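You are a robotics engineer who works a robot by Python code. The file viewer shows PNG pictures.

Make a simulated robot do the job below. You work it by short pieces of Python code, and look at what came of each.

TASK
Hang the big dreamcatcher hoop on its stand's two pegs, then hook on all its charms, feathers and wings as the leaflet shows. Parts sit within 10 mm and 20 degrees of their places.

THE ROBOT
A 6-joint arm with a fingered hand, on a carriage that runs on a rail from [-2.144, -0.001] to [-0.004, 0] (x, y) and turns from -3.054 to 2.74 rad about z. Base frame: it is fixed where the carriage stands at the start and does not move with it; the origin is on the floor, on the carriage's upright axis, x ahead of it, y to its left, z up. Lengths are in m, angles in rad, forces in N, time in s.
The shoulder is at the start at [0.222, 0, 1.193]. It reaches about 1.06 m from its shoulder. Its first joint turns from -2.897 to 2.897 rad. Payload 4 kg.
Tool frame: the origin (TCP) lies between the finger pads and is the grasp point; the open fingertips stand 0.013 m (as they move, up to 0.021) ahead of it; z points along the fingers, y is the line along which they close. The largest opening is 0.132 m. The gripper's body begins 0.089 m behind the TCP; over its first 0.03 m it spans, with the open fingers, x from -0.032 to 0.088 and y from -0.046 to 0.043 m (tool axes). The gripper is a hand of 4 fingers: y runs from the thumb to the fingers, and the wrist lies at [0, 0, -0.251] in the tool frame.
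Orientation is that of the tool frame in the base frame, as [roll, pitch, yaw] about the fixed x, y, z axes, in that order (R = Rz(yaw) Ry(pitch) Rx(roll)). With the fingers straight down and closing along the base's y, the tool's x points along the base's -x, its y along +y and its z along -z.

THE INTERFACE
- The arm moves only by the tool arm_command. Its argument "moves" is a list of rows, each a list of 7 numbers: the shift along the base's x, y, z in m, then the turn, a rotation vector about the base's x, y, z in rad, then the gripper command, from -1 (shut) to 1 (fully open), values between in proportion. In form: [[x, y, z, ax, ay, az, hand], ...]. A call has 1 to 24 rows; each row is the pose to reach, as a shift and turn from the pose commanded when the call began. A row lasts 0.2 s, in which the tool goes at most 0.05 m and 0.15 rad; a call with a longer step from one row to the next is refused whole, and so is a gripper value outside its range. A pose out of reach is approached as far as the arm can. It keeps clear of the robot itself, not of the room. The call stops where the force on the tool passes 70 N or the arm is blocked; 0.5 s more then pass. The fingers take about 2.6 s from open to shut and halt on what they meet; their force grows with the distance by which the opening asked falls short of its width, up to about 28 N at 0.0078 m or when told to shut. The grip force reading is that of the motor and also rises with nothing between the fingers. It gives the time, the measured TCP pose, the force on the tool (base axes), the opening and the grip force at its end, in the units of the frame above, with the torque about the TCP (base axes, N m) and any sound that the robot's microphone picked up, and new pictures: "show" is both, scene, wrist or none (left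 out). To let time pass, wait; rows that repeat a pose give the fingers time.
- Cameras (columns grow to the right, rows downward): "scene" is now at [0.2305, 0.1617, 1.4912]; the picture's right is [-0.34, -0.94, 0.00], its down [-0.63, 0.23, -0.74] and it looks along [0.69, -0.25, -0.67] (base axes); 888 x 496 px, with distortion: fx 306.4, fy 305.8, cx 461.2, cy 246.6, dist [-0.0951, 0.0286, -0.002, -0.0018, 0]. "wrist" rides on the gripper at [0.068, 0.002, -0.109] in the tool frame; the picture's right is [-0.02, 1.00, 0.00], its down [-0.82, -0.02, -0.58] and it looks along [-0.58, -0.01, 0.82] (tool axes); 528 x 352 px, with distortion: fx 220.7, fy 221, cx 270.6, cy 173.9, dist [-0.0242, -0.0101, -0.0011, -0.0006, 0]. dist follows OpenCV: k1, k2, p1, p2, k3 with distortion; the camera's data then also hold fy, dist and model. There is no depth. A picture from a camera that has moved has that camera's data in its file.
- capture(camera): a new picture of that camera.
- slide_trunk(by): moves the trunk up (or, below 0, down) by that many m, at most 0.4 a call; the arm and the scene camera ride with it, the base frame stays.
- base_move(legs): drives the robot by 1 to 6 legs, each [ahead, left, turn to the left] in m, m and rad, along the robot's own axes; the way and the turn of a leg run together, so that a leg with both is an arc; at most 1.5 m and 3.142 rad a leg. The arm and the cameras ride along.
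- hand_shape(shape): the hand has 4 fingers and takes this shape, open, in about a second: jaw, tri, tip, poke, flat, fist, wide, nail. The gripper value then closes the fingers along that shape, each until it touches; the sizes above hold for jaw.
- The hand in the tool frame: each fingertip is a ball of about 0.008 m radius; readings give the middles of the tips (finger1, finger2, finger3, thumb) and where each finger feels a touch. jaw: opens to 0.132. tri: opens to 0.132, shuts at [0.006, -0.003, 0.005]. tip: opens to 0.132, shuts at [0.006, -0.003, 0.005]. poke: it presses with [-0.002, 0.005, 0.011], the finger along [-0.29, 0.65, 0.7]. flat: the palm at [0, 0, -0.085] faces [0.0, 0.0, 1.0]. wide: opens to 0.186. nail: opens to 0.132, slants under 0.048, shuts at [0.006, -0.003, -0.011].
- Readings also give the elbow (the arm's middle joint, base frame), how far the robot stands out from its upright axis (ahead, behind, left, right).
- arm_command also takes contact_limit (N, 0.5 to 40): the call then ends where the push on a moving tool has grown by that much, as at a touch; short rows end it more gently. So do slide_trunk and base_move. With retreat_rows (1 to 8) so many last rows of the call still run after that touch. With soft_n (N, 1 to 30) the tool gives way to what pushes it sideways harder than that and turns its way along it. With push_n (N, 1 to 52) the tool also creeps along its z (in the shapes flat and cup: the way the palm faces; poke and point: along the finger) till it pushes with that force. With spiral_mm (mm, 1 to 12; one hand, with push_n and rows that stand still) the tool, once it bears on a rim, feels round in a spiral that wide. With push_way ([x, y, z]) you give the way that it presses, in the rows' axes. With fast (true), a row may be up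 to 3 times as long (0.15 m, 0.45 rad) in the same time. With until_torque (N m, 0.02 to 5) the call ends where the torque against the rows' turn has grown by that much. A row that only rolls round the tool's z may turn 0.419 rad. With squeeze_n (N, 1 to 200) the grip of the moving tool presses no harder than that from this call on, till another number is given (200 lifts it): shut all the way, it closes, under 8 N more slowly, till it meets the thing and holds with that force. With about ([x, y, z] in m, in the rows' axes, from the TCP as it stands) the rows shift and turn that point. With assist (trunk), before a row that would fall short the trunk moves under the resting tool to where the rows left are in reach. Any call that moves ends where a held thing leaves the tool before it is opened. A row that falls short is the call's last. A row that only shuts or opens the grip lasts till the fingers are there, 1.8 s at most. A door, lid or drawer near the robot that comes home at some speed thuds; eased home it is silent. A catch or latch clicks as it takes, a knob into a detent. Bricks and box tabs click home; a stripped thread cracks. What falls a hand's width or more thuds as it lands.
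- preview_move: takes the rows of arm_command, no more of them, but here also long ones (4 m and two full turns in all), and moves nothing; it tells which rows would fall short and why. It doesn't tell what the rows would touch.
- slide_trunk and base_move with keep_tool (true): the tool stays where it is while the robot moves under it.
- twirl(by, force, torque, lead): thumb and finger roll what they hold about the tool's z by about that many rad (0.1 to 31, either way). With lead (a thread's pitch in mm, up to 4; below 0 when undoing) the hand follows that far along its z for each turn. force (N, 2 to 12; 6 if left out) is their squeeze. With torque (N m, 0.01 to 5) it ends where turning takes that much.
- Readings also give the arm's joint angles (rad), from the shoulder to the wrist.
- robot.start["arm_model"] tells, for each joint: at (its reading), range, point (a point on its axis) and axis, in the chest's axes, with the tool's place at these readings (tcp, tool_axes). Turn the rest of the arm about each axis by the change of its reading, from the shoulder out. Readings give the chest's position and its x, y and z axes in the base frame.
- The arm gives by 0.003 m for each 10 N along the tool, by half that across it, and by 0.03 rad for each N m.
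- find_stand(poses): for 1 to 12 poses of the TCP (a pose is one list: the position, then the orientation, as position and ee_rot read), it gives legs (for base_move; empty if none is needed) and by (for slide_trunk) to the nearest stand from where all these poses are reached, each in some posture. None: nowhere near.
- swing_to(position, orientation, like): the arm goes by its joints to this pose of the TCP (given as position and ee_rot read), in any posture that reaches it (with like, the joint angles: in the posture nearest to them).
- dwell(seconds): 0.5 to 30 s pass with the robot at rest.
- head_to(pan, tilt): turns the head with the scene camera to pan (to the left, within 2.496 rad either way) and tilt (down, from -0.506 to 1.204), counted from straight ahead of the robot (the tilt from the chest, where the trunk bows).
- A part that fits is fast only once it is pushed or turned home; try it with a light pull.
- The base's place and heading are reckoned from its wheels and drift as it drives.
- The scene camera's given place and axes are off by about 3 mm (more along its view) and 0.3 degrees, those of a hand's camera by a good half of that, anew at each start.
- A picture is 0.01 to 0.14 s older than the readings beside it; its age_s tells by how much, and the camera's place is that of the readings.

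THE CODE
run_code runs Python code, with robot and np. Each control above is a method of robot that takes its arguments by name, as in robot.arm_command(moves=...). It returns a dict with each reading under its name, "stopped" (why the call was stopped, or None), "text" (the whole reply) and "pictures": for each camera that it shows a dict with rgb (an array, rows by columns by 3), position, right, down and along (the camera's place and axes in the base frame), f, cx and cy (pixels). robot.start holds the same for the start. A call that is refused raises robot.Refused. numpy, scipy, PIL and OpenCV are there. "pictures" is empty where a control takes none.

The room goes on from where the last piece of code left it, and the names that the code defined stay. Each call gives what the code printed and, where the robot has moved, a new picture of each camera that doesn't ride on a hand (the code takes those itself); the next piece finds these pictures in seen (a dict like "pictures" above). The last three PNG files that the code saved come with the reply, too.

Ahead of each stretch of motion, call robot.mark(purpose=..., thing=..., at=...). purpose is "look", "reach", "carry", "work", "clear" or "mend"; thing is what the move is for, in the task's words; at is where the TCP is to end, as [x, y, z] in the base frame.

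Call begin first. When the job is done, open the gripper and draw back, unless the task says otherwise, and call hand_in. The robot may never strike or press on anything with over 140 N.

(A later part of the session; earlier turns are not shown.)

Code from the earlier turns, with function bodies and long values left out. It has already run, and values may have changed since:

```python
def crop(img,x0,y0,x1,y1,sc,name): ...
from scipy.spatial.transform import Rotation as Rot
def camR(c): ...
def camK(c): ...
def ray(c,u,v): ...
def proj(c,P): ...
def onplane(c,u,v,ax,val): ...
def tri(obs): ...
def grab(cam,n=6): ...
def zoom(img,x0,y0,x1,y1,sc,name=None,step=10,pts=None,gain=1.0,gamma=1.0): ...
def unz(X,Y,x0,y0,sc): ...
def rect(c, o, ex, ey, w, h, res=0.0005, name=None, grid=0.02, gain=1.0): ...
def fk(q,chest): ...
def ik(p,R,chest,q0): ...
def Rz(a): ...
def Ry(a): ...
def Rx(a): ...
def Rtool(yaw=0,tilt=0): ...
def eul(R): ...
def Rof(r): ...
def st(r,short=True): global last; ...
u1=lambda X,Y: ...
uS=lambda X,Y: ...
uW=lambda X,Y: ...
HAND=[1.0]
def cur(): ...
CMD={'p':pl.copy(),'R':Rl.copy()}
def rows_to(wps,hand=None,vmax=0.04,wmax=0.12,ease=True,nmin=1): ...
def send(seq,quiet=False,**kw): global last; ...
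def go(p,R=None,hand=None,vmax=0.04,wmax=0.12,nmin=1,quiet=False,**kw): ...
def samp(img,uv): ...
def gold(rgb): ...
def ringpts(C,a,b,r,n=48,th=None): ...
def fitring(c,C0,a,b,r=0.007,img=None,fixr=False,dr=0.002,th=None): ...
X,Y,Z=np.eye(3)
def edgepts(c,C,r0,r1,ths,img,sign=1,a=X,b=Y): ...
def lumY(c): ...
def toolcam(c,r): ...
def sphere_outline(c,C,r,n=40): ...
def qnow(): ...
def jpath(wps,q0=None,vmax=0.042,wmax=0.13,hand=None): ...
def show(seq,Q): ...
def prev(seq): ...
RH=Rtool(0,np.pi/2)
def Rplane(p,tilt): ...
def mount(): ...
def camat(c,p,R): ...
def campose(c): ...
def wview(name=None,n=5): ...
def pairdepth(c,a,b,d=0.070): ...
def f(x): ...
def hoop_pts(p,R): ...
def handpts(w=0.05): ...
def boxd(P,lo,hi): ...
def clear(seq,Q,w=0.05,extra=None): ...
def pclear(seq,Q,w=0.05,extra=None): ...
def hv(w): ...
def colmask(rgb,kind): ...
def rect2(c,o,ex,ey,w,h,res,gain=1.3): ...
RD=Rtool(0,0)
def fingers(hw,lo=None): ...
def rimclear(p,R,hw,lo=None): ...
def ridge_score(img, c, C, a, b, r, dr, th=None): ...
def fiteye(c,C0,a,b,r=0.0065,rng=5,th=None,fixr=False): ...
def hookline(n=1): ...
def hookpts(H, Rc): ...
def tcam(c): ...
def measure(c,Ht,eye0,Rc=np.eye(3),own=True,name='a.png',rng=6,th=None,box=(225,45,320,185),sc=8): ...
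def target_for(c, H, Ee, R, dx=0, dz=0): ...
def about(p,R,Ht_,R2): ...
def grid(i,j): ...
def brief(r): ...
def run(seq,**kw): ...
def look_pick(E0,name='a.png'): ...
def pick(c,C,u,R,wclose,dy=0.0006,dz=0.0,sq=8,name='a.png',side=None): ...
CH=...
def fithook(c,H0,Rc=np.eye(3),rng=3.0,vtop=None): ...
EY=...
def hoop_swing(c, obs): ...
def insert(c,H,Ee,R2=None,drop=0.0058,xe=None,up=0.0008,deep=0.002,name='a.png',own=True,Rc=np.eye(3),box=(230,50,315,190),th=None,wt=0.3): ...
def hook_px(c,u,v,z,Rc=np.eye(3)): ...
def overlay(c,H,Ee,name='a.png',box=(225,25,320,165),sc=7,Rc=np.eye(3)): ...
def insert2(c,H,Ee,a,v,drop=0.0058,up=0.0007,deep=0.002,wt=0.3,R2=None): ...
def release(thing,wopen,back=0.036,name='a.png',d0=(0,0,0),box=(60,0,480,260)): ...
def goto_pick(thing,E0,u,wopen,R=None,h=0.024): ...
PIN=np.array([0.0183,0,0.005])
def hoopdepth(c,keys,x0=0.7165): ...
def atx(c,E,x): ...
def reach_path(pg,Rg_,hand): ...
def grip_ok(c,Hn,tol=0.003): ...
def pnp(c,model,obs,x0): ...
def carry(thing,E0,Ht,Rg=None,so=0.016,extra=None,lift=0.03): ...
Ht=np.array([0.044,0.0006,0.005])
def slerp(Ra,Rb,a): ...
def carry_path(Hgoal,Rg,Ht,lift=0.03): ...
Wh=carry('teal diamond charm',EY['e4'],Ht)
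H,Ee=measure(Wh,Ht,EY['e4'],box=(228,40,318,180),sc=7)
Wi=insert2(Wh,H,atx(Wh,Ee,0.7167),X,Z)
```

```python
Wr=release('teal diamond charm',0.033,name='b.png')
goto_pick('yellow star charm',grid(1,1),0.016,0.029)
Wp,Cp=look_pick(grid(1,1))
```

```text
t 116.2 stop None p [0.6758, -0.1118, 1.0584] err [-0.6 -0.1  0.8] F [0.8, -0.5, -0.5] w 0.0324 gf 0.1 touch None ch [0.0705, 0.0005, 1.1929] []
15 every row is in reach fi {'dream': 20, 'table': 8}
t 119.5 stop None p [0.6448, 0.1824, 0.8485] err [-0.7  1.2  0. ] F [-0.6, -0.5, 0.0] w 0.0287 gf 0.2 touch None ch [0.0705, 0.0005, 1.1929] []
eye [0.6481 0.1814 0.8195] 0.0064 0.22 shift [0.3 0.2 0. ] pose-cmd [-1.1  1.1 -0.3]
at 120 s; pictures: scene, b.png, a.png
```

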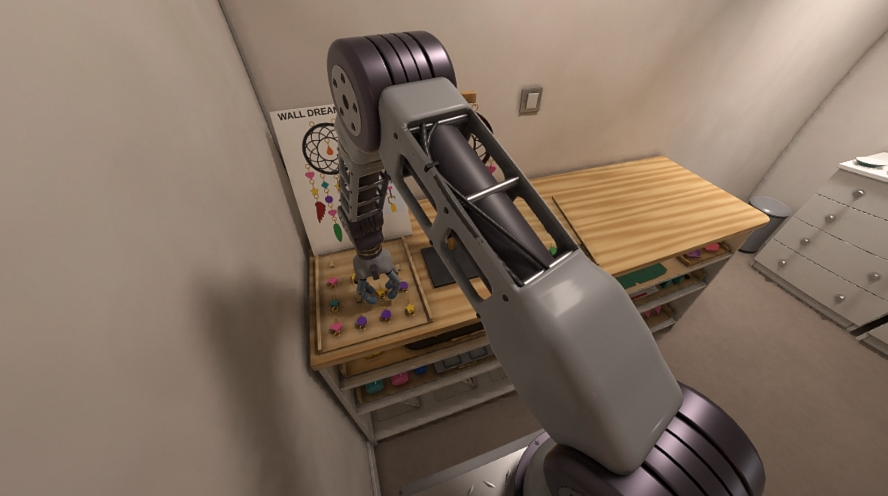

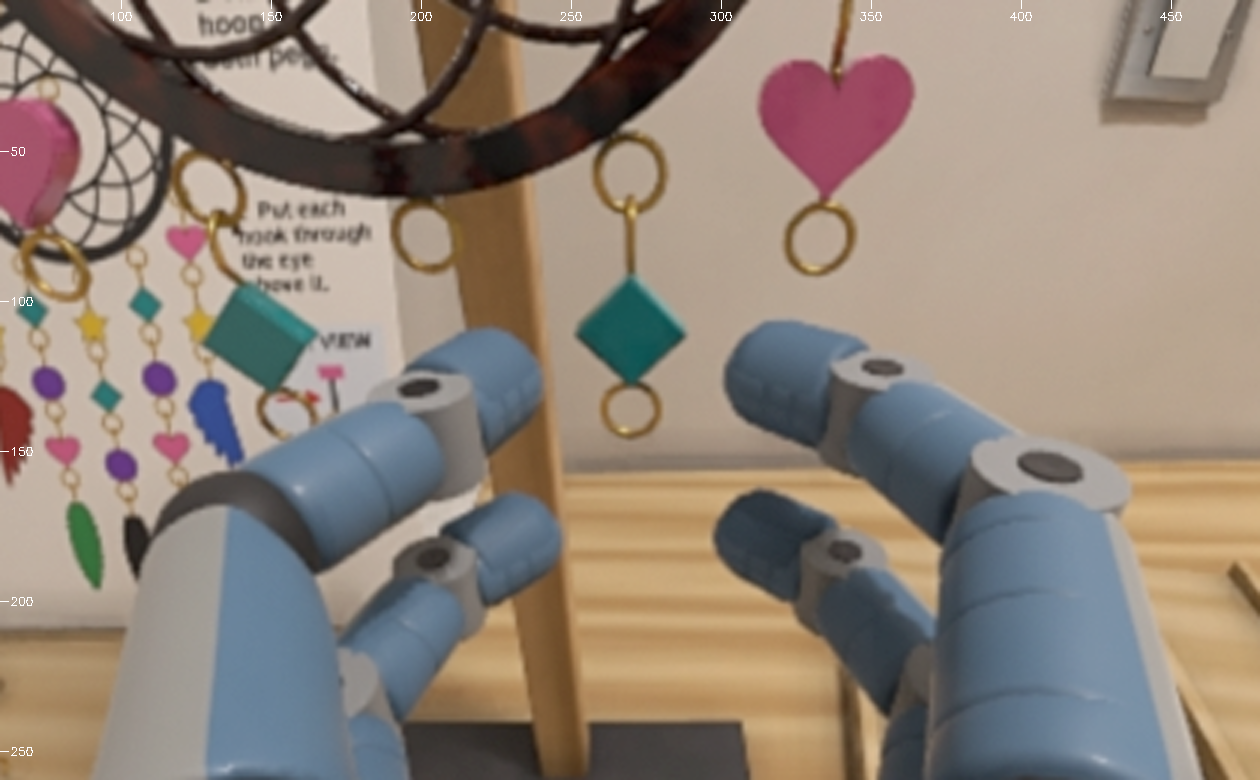

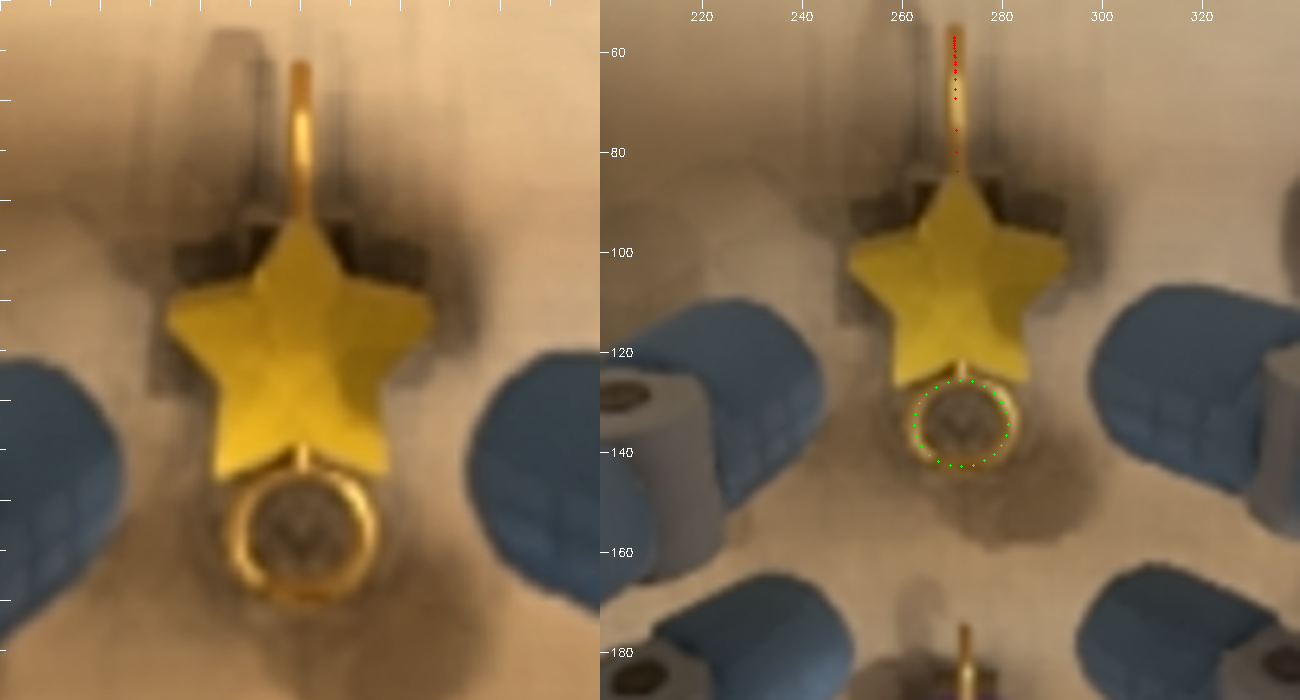

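```python
def pick2(c,C,u,wclose,tol=0.002,sq=4,dy=0.0007,dz=0.0,R=None,name='a.png'):
    R=RD if R is None else R
    pin=C+u*R[:,0]-dy*R[:,1]+[0,0,dz]
    p1=pin-R@PIN-0.3*(c['p']-c['p_cmd'])
    seq=rows_to([(p1,R)],vmax=0.011);seq=seq[:-1]+[(p1+[0,0,0.0015],R,HAND[0]),(p1,R,HAND[0])]
    run(seq)
    e_t=np.array([PIN[0]-u,dy,0.0052+dz])
    for it in range(2):
        c2=wview(None,4);Ce,re,se=fiteye(tcam(c2),e_t,X,Y,rng=4);d=Ce-e_t;print('eye in tool',Ce,round(re,4),round(se,2),'off mm',(d*1e3).round(1))
        if abs(d[0])<=tol or se<0.15: break
        p1=p1+R@np.array([d[0]*0.8,0,0]);run([(p1,R,HAND[0])]*2)
    r=run([(p1,R,hv(wclose))]*3,squeeze_n=sq);print(r['fingertips'])
    c3=wview(None,5)
    H,_=measure(c3,Ce+[0.045,0,0],None,name=name,box=(225,35,320,195),sc=5)
    return c3,H
Wg,H=pick2(Wp,Cp,0.0133,0.0125)
```

```text
t 120.8 stop None p [0.6416, 0.1827, 0.824] err [-1.8  1.  -0.6] F [-0.2, 1.1, -0.7] w 0.0287 gf 0.1 touch None ch [0.0706, 0.0005, 1.1928] []
eye in tool [0.0052 0.0017 0.0052] 0.0065 0.37 off mm [0.2 1.  0. ]
t 122.4 stop None p [0.6416, 0.1827, 0.8241] err [-1.8  1.  -0.5] F [-0.1, 0.3, 0.6] w 0.0139 gf 3.8 touch [[0.0179, 0.0087, 0.0045], None, None, [0.018, -0.0085, 0.0055]] ch [0.0705, 0.0005, 1.1928] []
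[[0.0188, 0.0141, 0.0049], [-0.017, 0.0075, 0.0032], [-0.0177, -0.0075, 0.0025], [0.0179, -0.0142, 0.0054]]
  top px [269.3  56.9]
hook [0.0512 0.0008 0.0052] dH mm [ 0.9 -0.9  0. ] scores 0.51 0.33
own eye [0.0049 0.0006 0.0052] 0.0066 0.43 len 0.0463
at 122 s; pictures: scene, a.png
```

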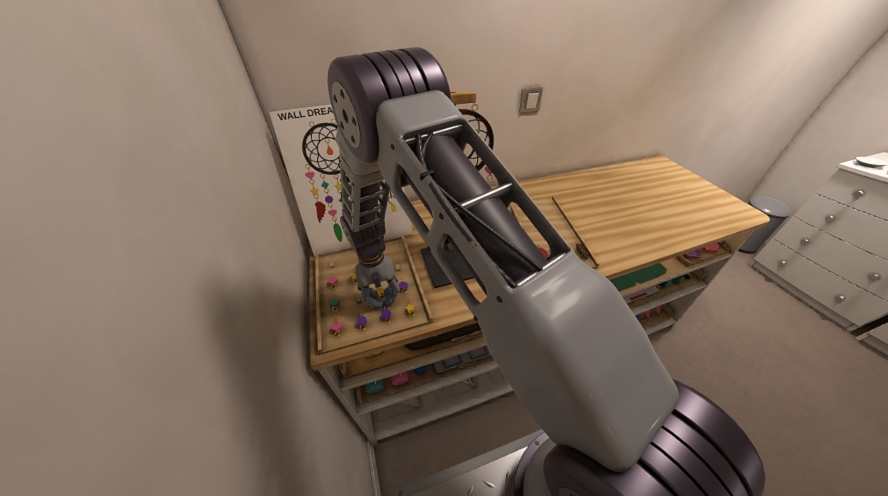

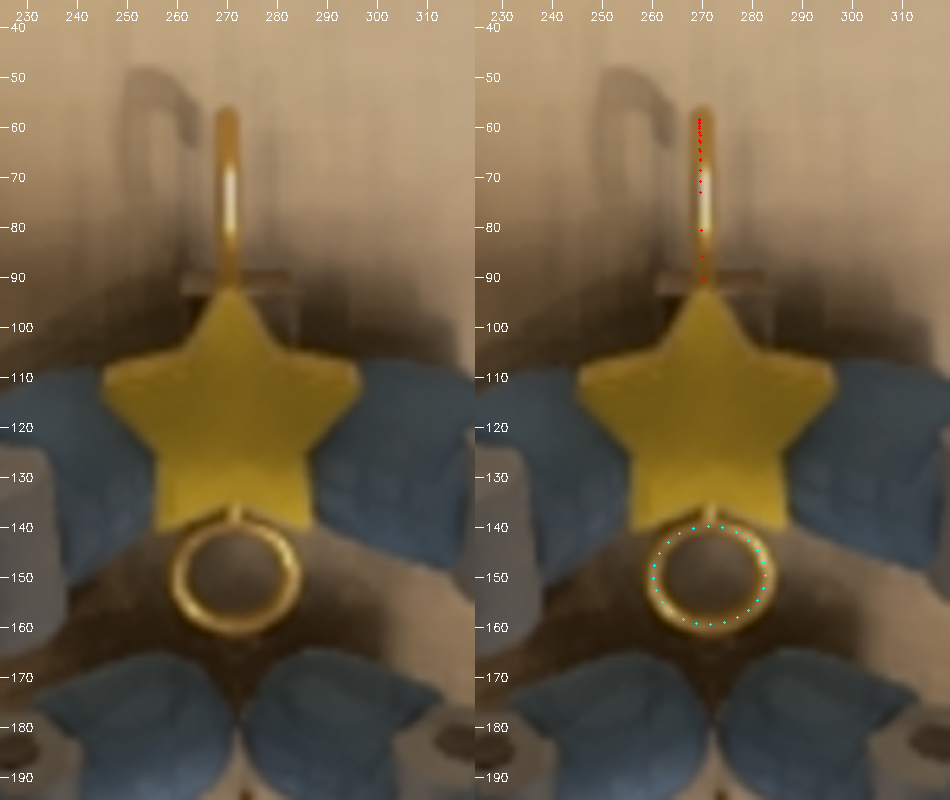

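```python
def rez(c,H,z):
    T=tcam(c);return onplane(T,*proj(T,H)[0],2,z)
Ht=rez(Wg,H,0.0042)
Wh=carry('yellow star charm',EY['e3'],Ht)
H,Ee=measure(Wh,Ht,EY['e3'],box=(228,28,318,168),sc=7);hoopdepth(Wh,['e2','e3','e4'])
```

```text
18 every row is in reach fi dream [99, 98, 95, 87, 81, 79, 71, 60, 47, 35, 34, 31, 29, 28, 11, -1]
t 126.5 stop None p [0.6958, -0.0661, 1.0459] err [-0.5  0.8  0.1] F [-0.9, 0.7, 0.1] w 0.0139 gf 4.0 touch [[0.0178, 0.0086, 0.0055], None, None, [0.0183, -0.0077, 0.0054]] ch [0.0705, 0.0005, 1.1929] []
[[0.0188, 0.0141, 0.0049], [-0.017, 0.0075, 0.0032], [-0.0175, -0.0074, 0.0021], [0.0179, -0.0142, 0.0054]]
pose-cmd [-0.6  0.7 -0.1] [-0.5  0.8  0.1]
  top px [269.1  56.1]
hook [0.0516 0.0007 0.0042] dH mm [ 0.3 -0.1  0. ] scores 0.16 0.12
own eye [0.0048 0.0009 0.0042] 0.0059 0.11 len 0.0468
target eye [ 0.7165 -0.0685  1.0967] 0.0066 0.36 shift mm [ 0.  -0.8 -0.4]
eye-hook mm [16.6 -1.6 -0.7]
   ['e2', 'e3', 'e4'] plane x 0.7164
at 126 s; pictures: scene, a.png
```

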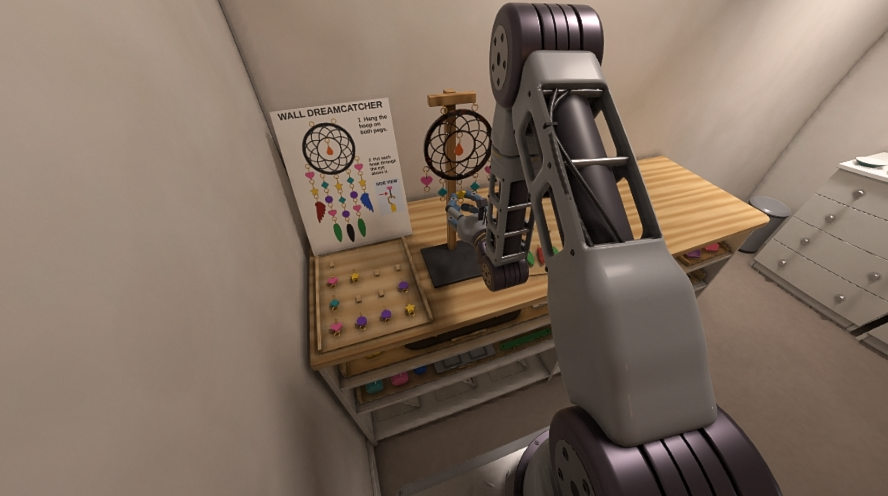

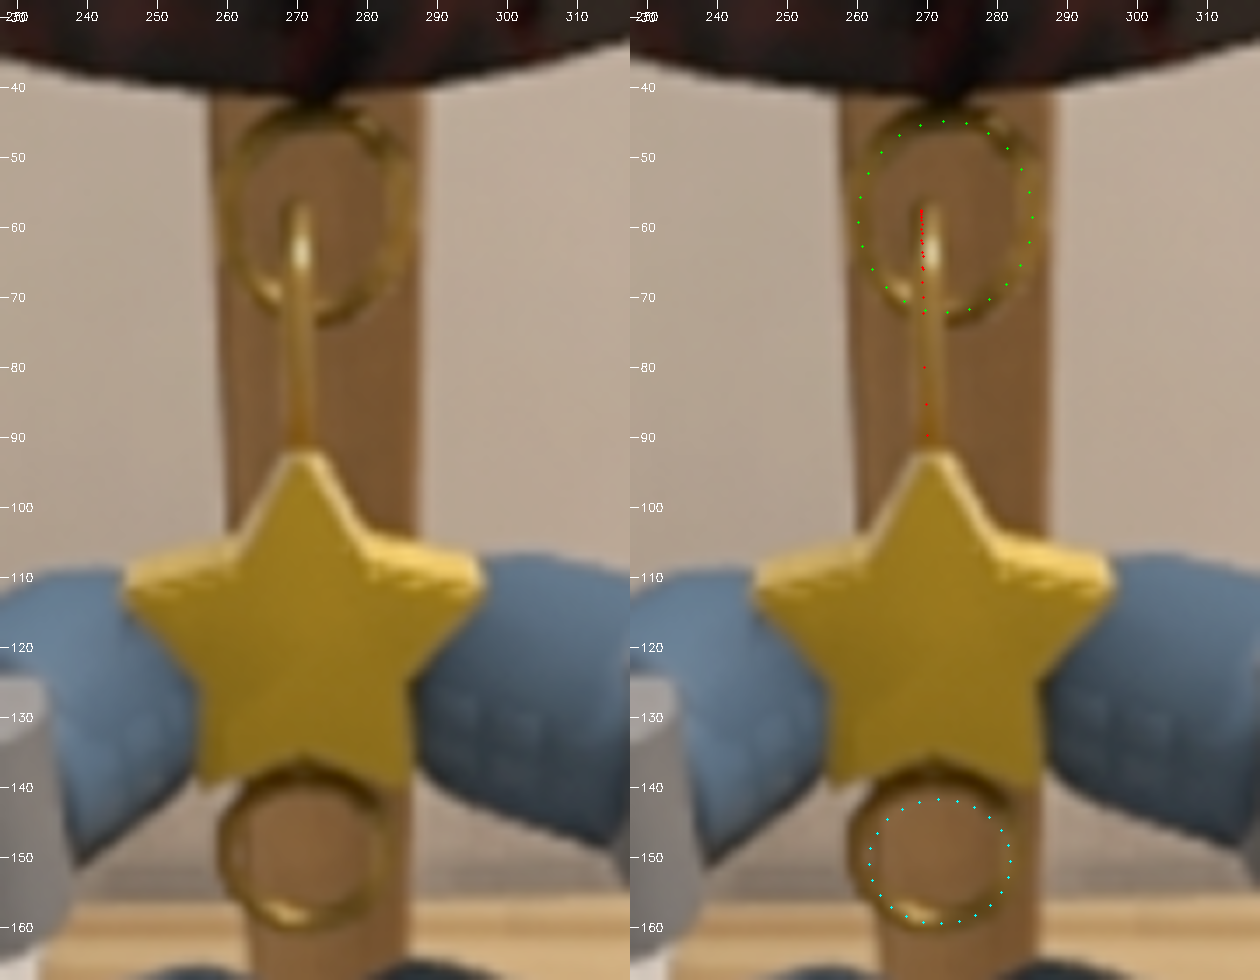

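```python
H=hook_px(Wh,270.2,56.0,0.0042);print(H)
Wi=insert2(Wh,H,Ee,X,Z)
H2,E2=measure(Wi,H,Ee,box=(228,25,318,165),sc=6,rng=3);hoopdepth(Wi,['e2','e3','e4'])
```

```text
[0.0513 0.0013 0.0042]
t 128.4 stop None p [0.712, -0.0669, 1.0404] err [-1.1  0.6  0.5] F [-0.1, 0.1, 0.2] w 0.0134 gf 3.6 touch [[0.0188, 0.0076, 0.0046], None, None, [0.018, -0.0075, 0.0047]] ch [0.0705, 0.0005, 1.1928] []
  top px [270.2  57.3]
hook [0.0511 0.0013 0.0042] dH mm [-0.2  0.   0. ] scores 0.28 0.14
own eye [0.0057 0.0014 0.0042] 0.0063 0.04 len 0.0454
target eye [ 0.7165 -0.0686  1.0967] 0.0066 0.71 shift mm [ 0.  -0.1  0. ]
eye-hook mm [-0.1 -0.3  5.3]
   ['e2', 'e3', 'e4'] plane x 0.7161
at 128 s; pictures: scene, a.png
```

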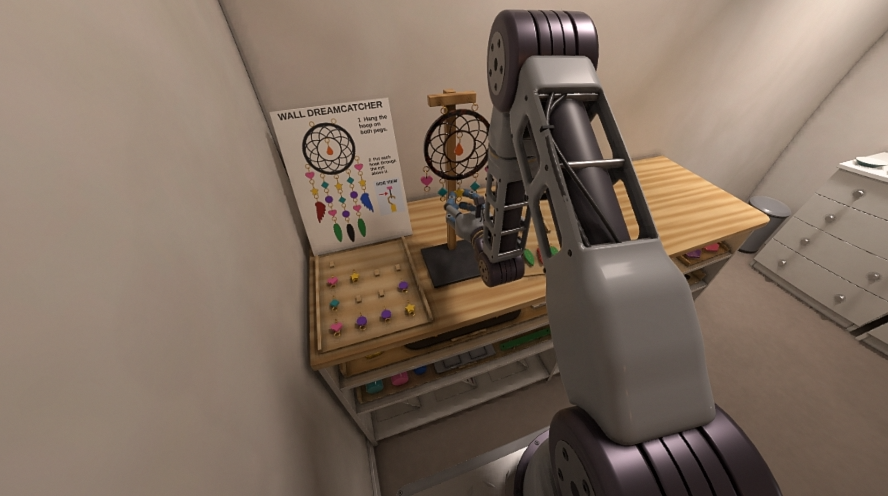

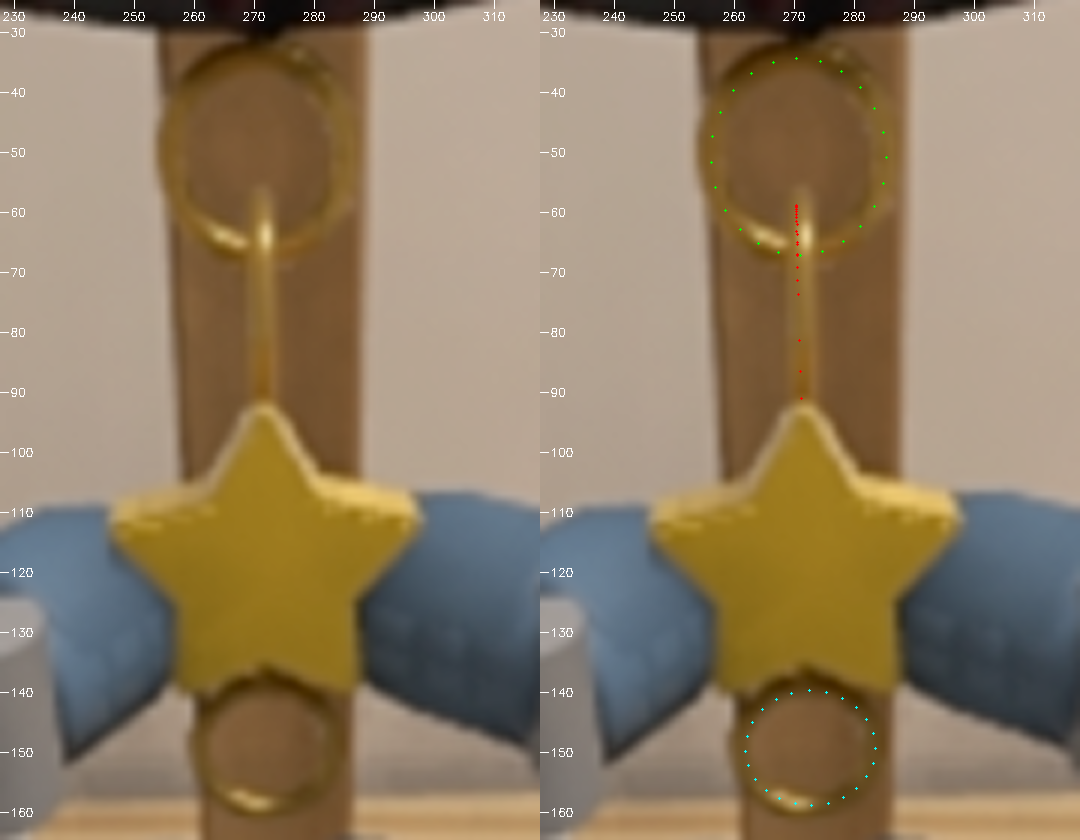

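```python
Wr=release('yellow star charm',0.026,name='b.png',d0=(0,0,-0.7))
for k in('e1','e5'):
    P=EY[k]-[0,0,0.0515];print(k,fiteye(Wr,P,Y,Z,rng=4))
goto_pick('yellow star charm',grid(2,2),0.0133,0.029)
Wp,Cp=look_pick(grid(2,2))
```

```text
t 130.8 stop None p [0.6759, -0.0663, 1.0386] err [-1.2  1.2 -0.6] F [-0.8, 0.9, 0.2] w 0.0266 gf 0.1 touch None ch [0.0705, 0.0004, 1.1928] []
e1 (array([0.7165, 0.0169, 1.0948]), np.float64(0.006451060854794463), np.float64(0.8526812791824341))
e5 (array([ 0.7165, -0.1505,  1.0945]), np.float64(0.006713918796306409), np.float64(0.8420556783676147))
17 every row is in reach fi {'dream': 19, 'table': 8}
t 134.7 stop None p [0.7239, 0.2473, 0.8478] err [-1.5  1.9 -0.7] F [0.1, -0.1, 0.7] w 0.0296 gf 0.0 touch None ch [0.0704, 0.0005, 1.1929] []
eye [0.7305 0.2459 0.8195] 0.0066 0.3 shift [0.1 0.5 0. ] pose-cmd [-1.1  1.6 -0.5]
at 135 s; pictures: scene, b.png, a.png
```

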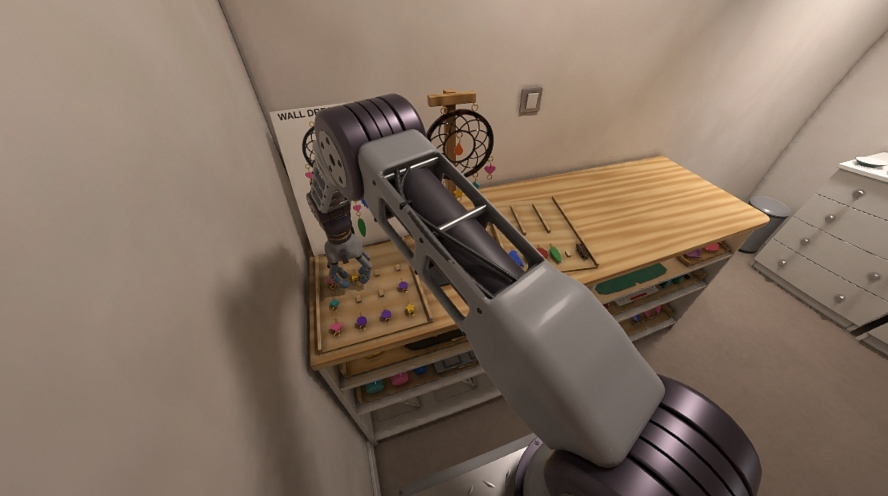

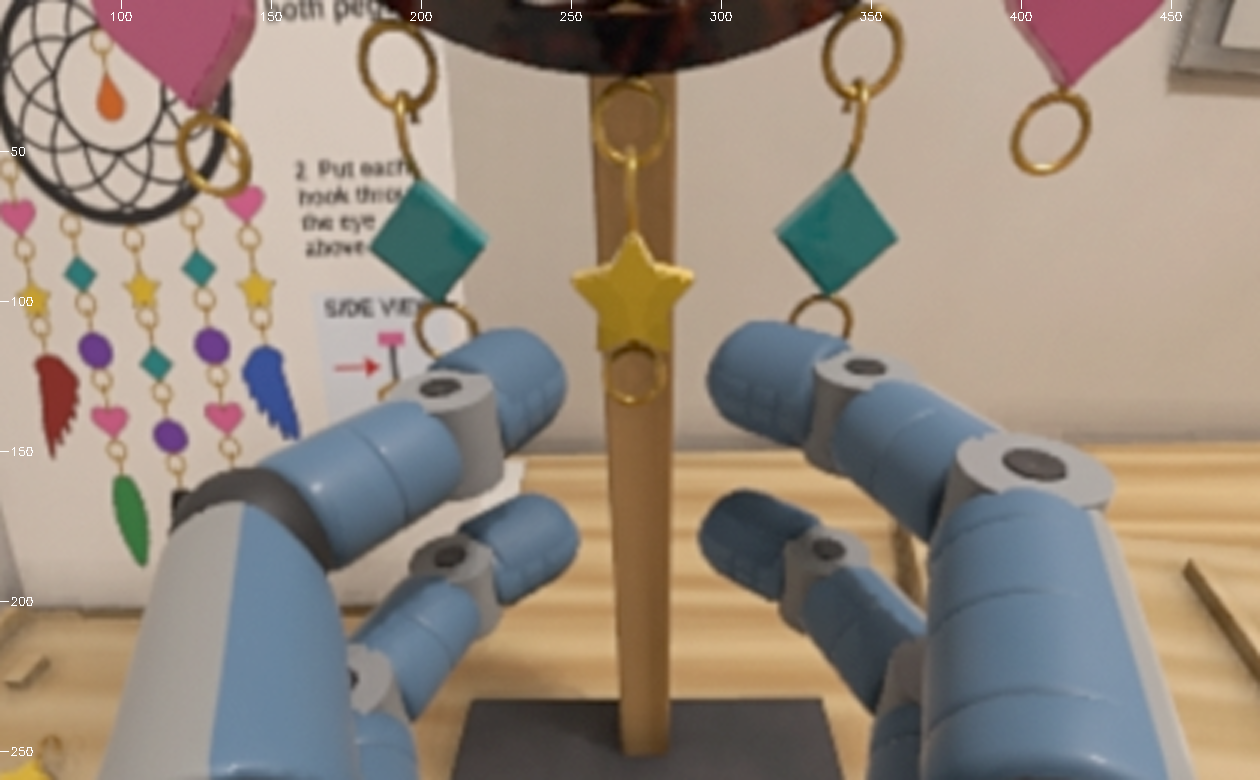

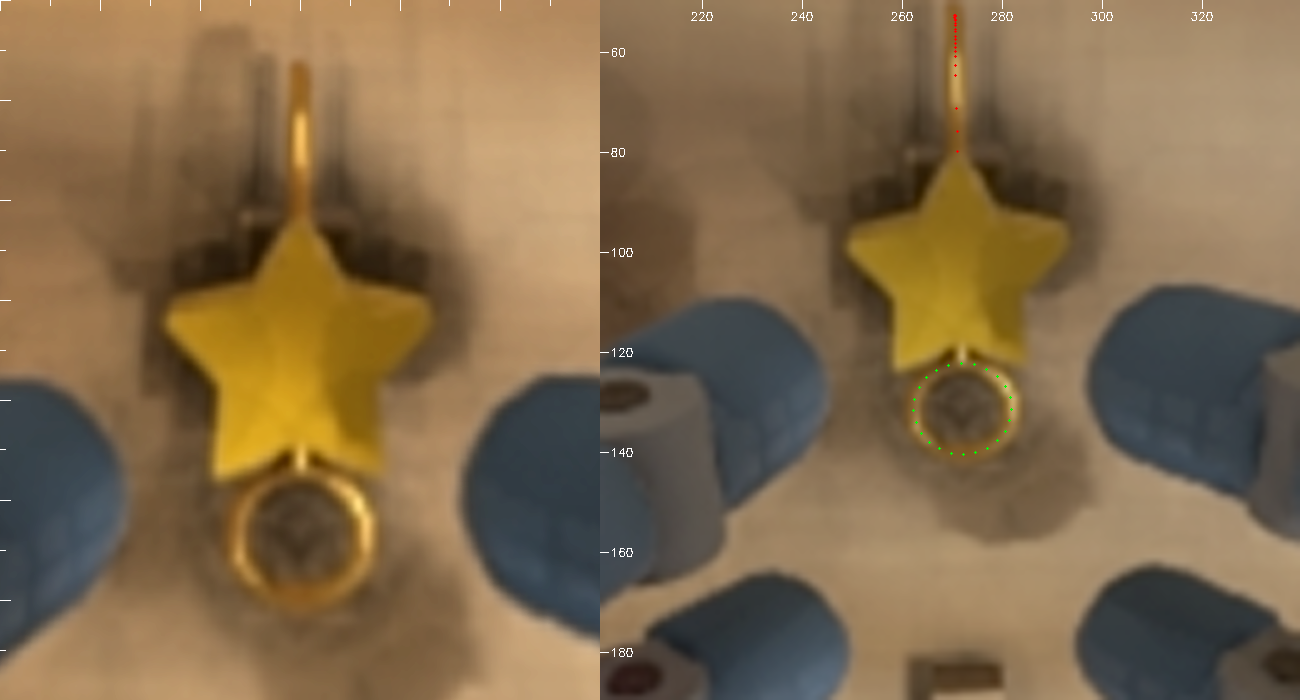

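```python
bias=np.array([-0.001,0.00085,-0.0001]);CMD['p']=CMD['p']+bias;Wp['p_cmd']=Wp['p_cmd']+bias
WrS=Wr
Wg,H=pick2(Wp,Cp,0.0133,0.0125,name='b.png')
t=last.get('touch');assert t and t[0] and t[3]
Ht=rez(Wg,H,0.0045)
E0=np.array([0.7160,0.0155,1.095])
Wh=carry('yellow star charm',E0,Ht,so=0.018)
H,Ee=measure(Wh,Ht,E0,box=(228,28,318,168),sc=7)
Eo=fiteye(WrS,E0,Y,Z,rng=4)[0]
print('tri',*tri([(Wh,*proj(Wh,Ee)[0]),(WrS,*proj(WrS,Eo)[0])]))
```

```text
t 136.0 stop None p [0.7249, 0.2466, 0.8253] err [-0.6  0.3  0.7] F [-0.2, 0.1, -0.1] w 0.0296 gf 0.1 touch None ch [0.0705, 0.0005, 1.1929] []
eye in tool [0.0042 0.0005 0.0052] 0.0066 0.32 off mm [-0.8 -0.2  0. ]
t 137.4 stop None p [0.725, 0.2463, 0.8253] err [-0.5 -0.   0.7] F [-0.3, -0.4, 0.2] w 0.0152 gf 2.7 touch [[0.0194, 0.0089, 0.0045], None, None, [0.0196, -0.0077, 0.0053]] ch [0.0705, 0.0005, 1.1928] []
[[0.0181, 0.0154, 0.0052], [-0.0183, 0.0107, 0.0027], [-0.0173, -0.0094, 0.003], [0.0184, -0.0152, 0.0052]]
  top px [270.1  57.5]
hook [0.051  0.0012 0.0052] dH mm [1.8 0.7 0. ] scores 0.83 0.33
own eye [0.0048 0.0012 0.0052] 0.0065 0.35 len 0.0462
19 every row is in reach fi dream [131, 130, 128, 126, 128, 132, 129, 129, 128, 120, 102, 78, 56, 39, 28, 14, 2]
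t 141.7 stop None p [0.6947, 0.0174, 1.0429] err [ 1.2  0.7 -1. ] F [-0.5, -0.1, -1.0] w 0.0129 gf 1.2 touch [[0.0192, 0.0096, 0.0043], None, None, [0.0188, -0.0085, 0.005]] ch [0.0705, 0.0005, 1.1929] []
[[0.0181, 0.0154, 0.0052], [-0.0184, 0.012, 0.0051], [-0.0181, -0.0121, 0.0054], [0.0188, -0.0132, 0.0054]]
pose-cmd [ 0.2  0.6 -0.1] [ 1.2  0.7 -1. ]
  top px [270.3  57.4]
hook [0.0511 0.0013 0.0045] dH mm [-0.   0.1  0. ] scores 0.74 0.32
own eye [0.0054 0.0015 0.0045] 0.0064 0.37 len 0.0457
target eye [0.716  0.0157 1.0938] 0.0067 0.84 shift mm [ 0.   0.2 -1.2]
eye-hook mm [17.4 -0.7 -0.7]
tri [0.7142 0.0157 1.0945] [array([ 0.06, -0.99]), array([0.16, 0.88])]
at 142 s; pictures: scene, b.png, a.png
```

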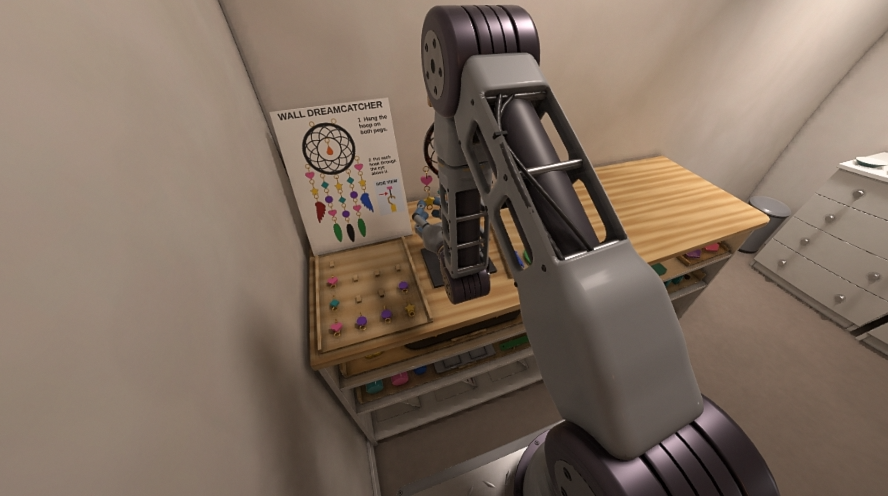

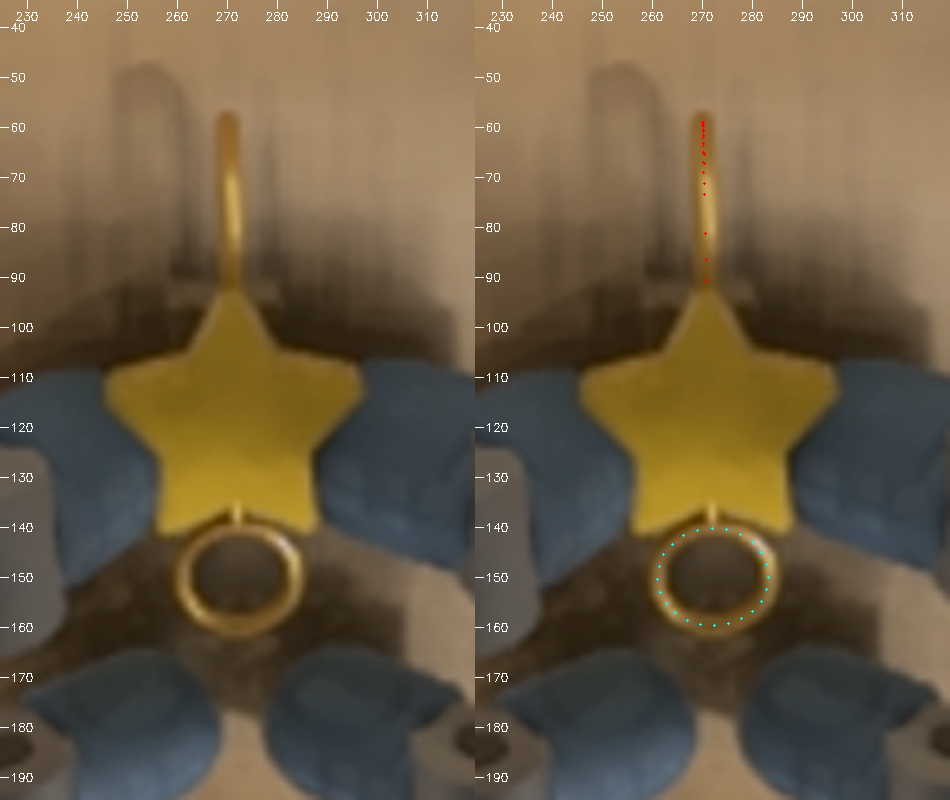

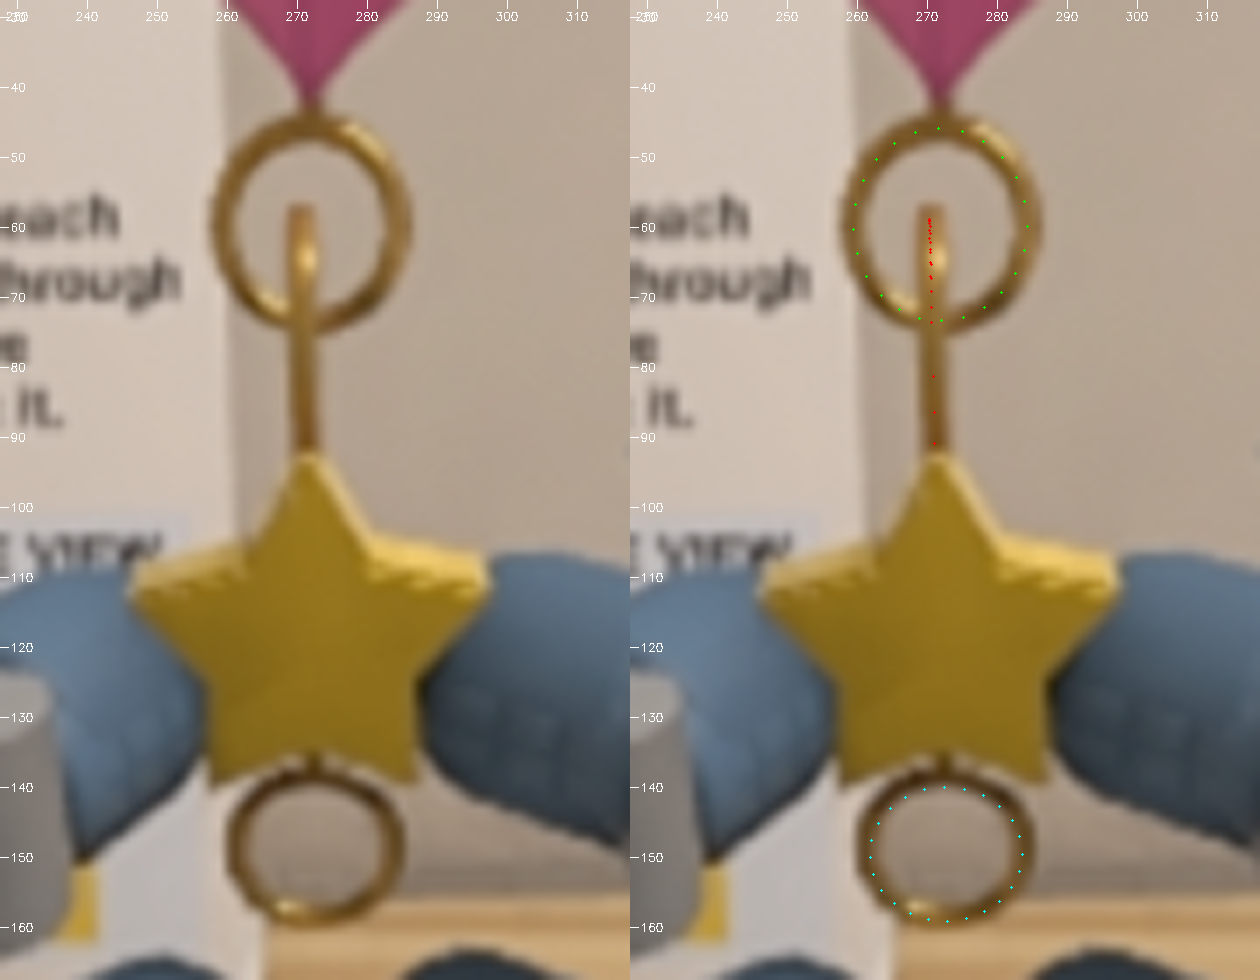

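```python
Ee=atx(Wh,Ee,0.7149)
Wi=insert2(Wh,H,Ee,X,Z)
H2,E2=measure(Wi,H,Ee,box=(228,15,318,165),sc=6,rng=4)
```

```text
t 143.6 stop None p [0.7104, 0.0168, 1.0387] err [-0.4 -0.1  1.3] F [0.2, 0.9, -0.1] w 0.0108 gf 1.6 touch [[0.0193, 0.009, 0.0047], None, None, [0.0187, -0.0075, 0.0053]] ch [0.0705, 0.0005, 1.1929] []
  top px [270.7  57.5]
hook [0.0511 0.0015 0.0045] dH mm [-0.1  0.2  0. ] scores 0.48 0.28
own eye [0.0054 0.0017 0.0045] 0.0063 0.24 len 0.0457
target eye [0.7149 0.0158 1.0944] 0.0067 0.92 shift mm [0.  0.1 0.5]
eye-hook mm [0.2 0.1 5.3]
at 144 s; pictures: scene, a.png
```

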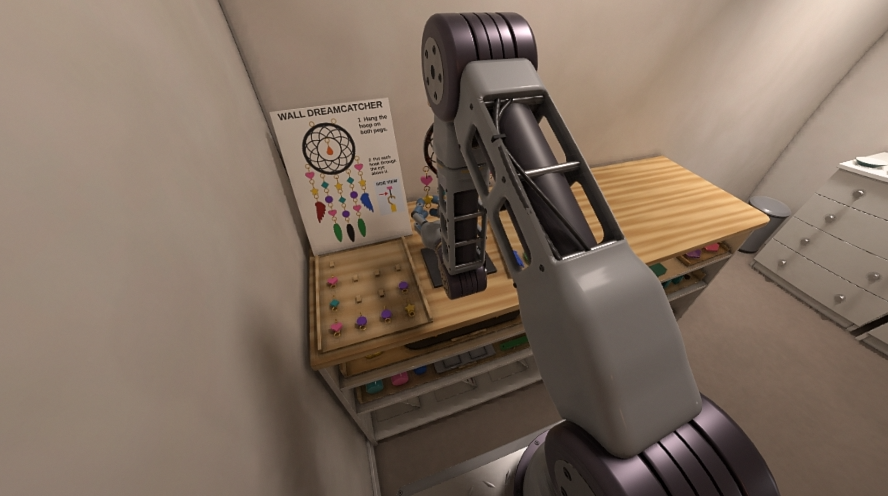

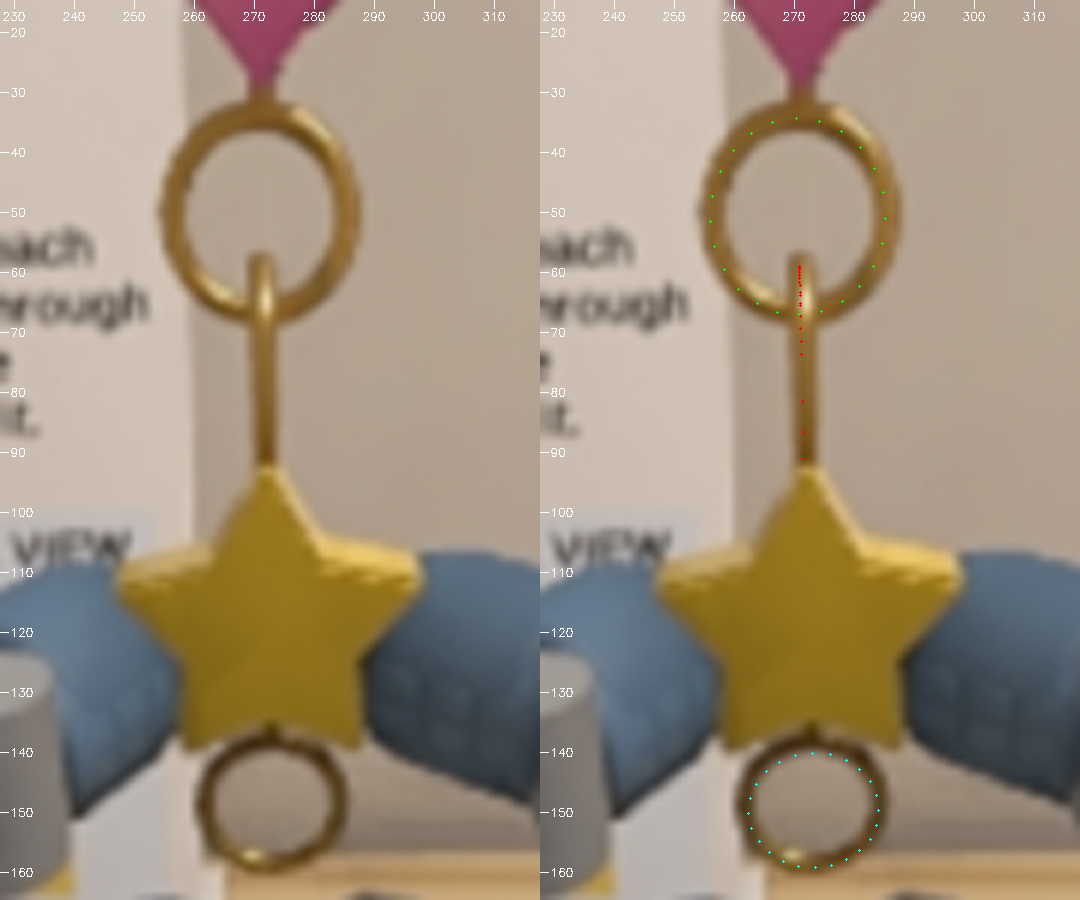

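```python
Wr=release('yellow star charm',0.026,name='b.png',d0=(0,0,-0.7));REL={'c1':Wr,'c3':WrS}
goto_pick('yellow star charm',grid(0,0),0.0133,0.029)
Wp,Cp=look_pick(grid(0,0))
```

```text
t 146.3 stop None p [0.6756, 0.0152, 1.0366] err [ 0.8 -1.7 -0.1] F [0.6, 0.2, -0.3] w 0.0255 gf 0.1 touch None ch [0.0705, 0.0005, 1.1928] []
15 every row is in reach fi {'dream': 20, 'table': 8}
t 149.8 stop None p [0.5597, 0.1158, 0.8483] err [-0.5 -1.2 -0.2] F [1.0, -0.5, -0.3] w 0.0275 gf 0.1 touch None ch [0.0705, 0.0005, 1.1929] []
eye [0.5641 0.1173 0.8195] 0.0065 0.31 shift [-1.1  0.3  0. ] pose-cmd [-0.5 -0.4 -0.1]
at 150 s; pictures: scene, b.png, a.png
```

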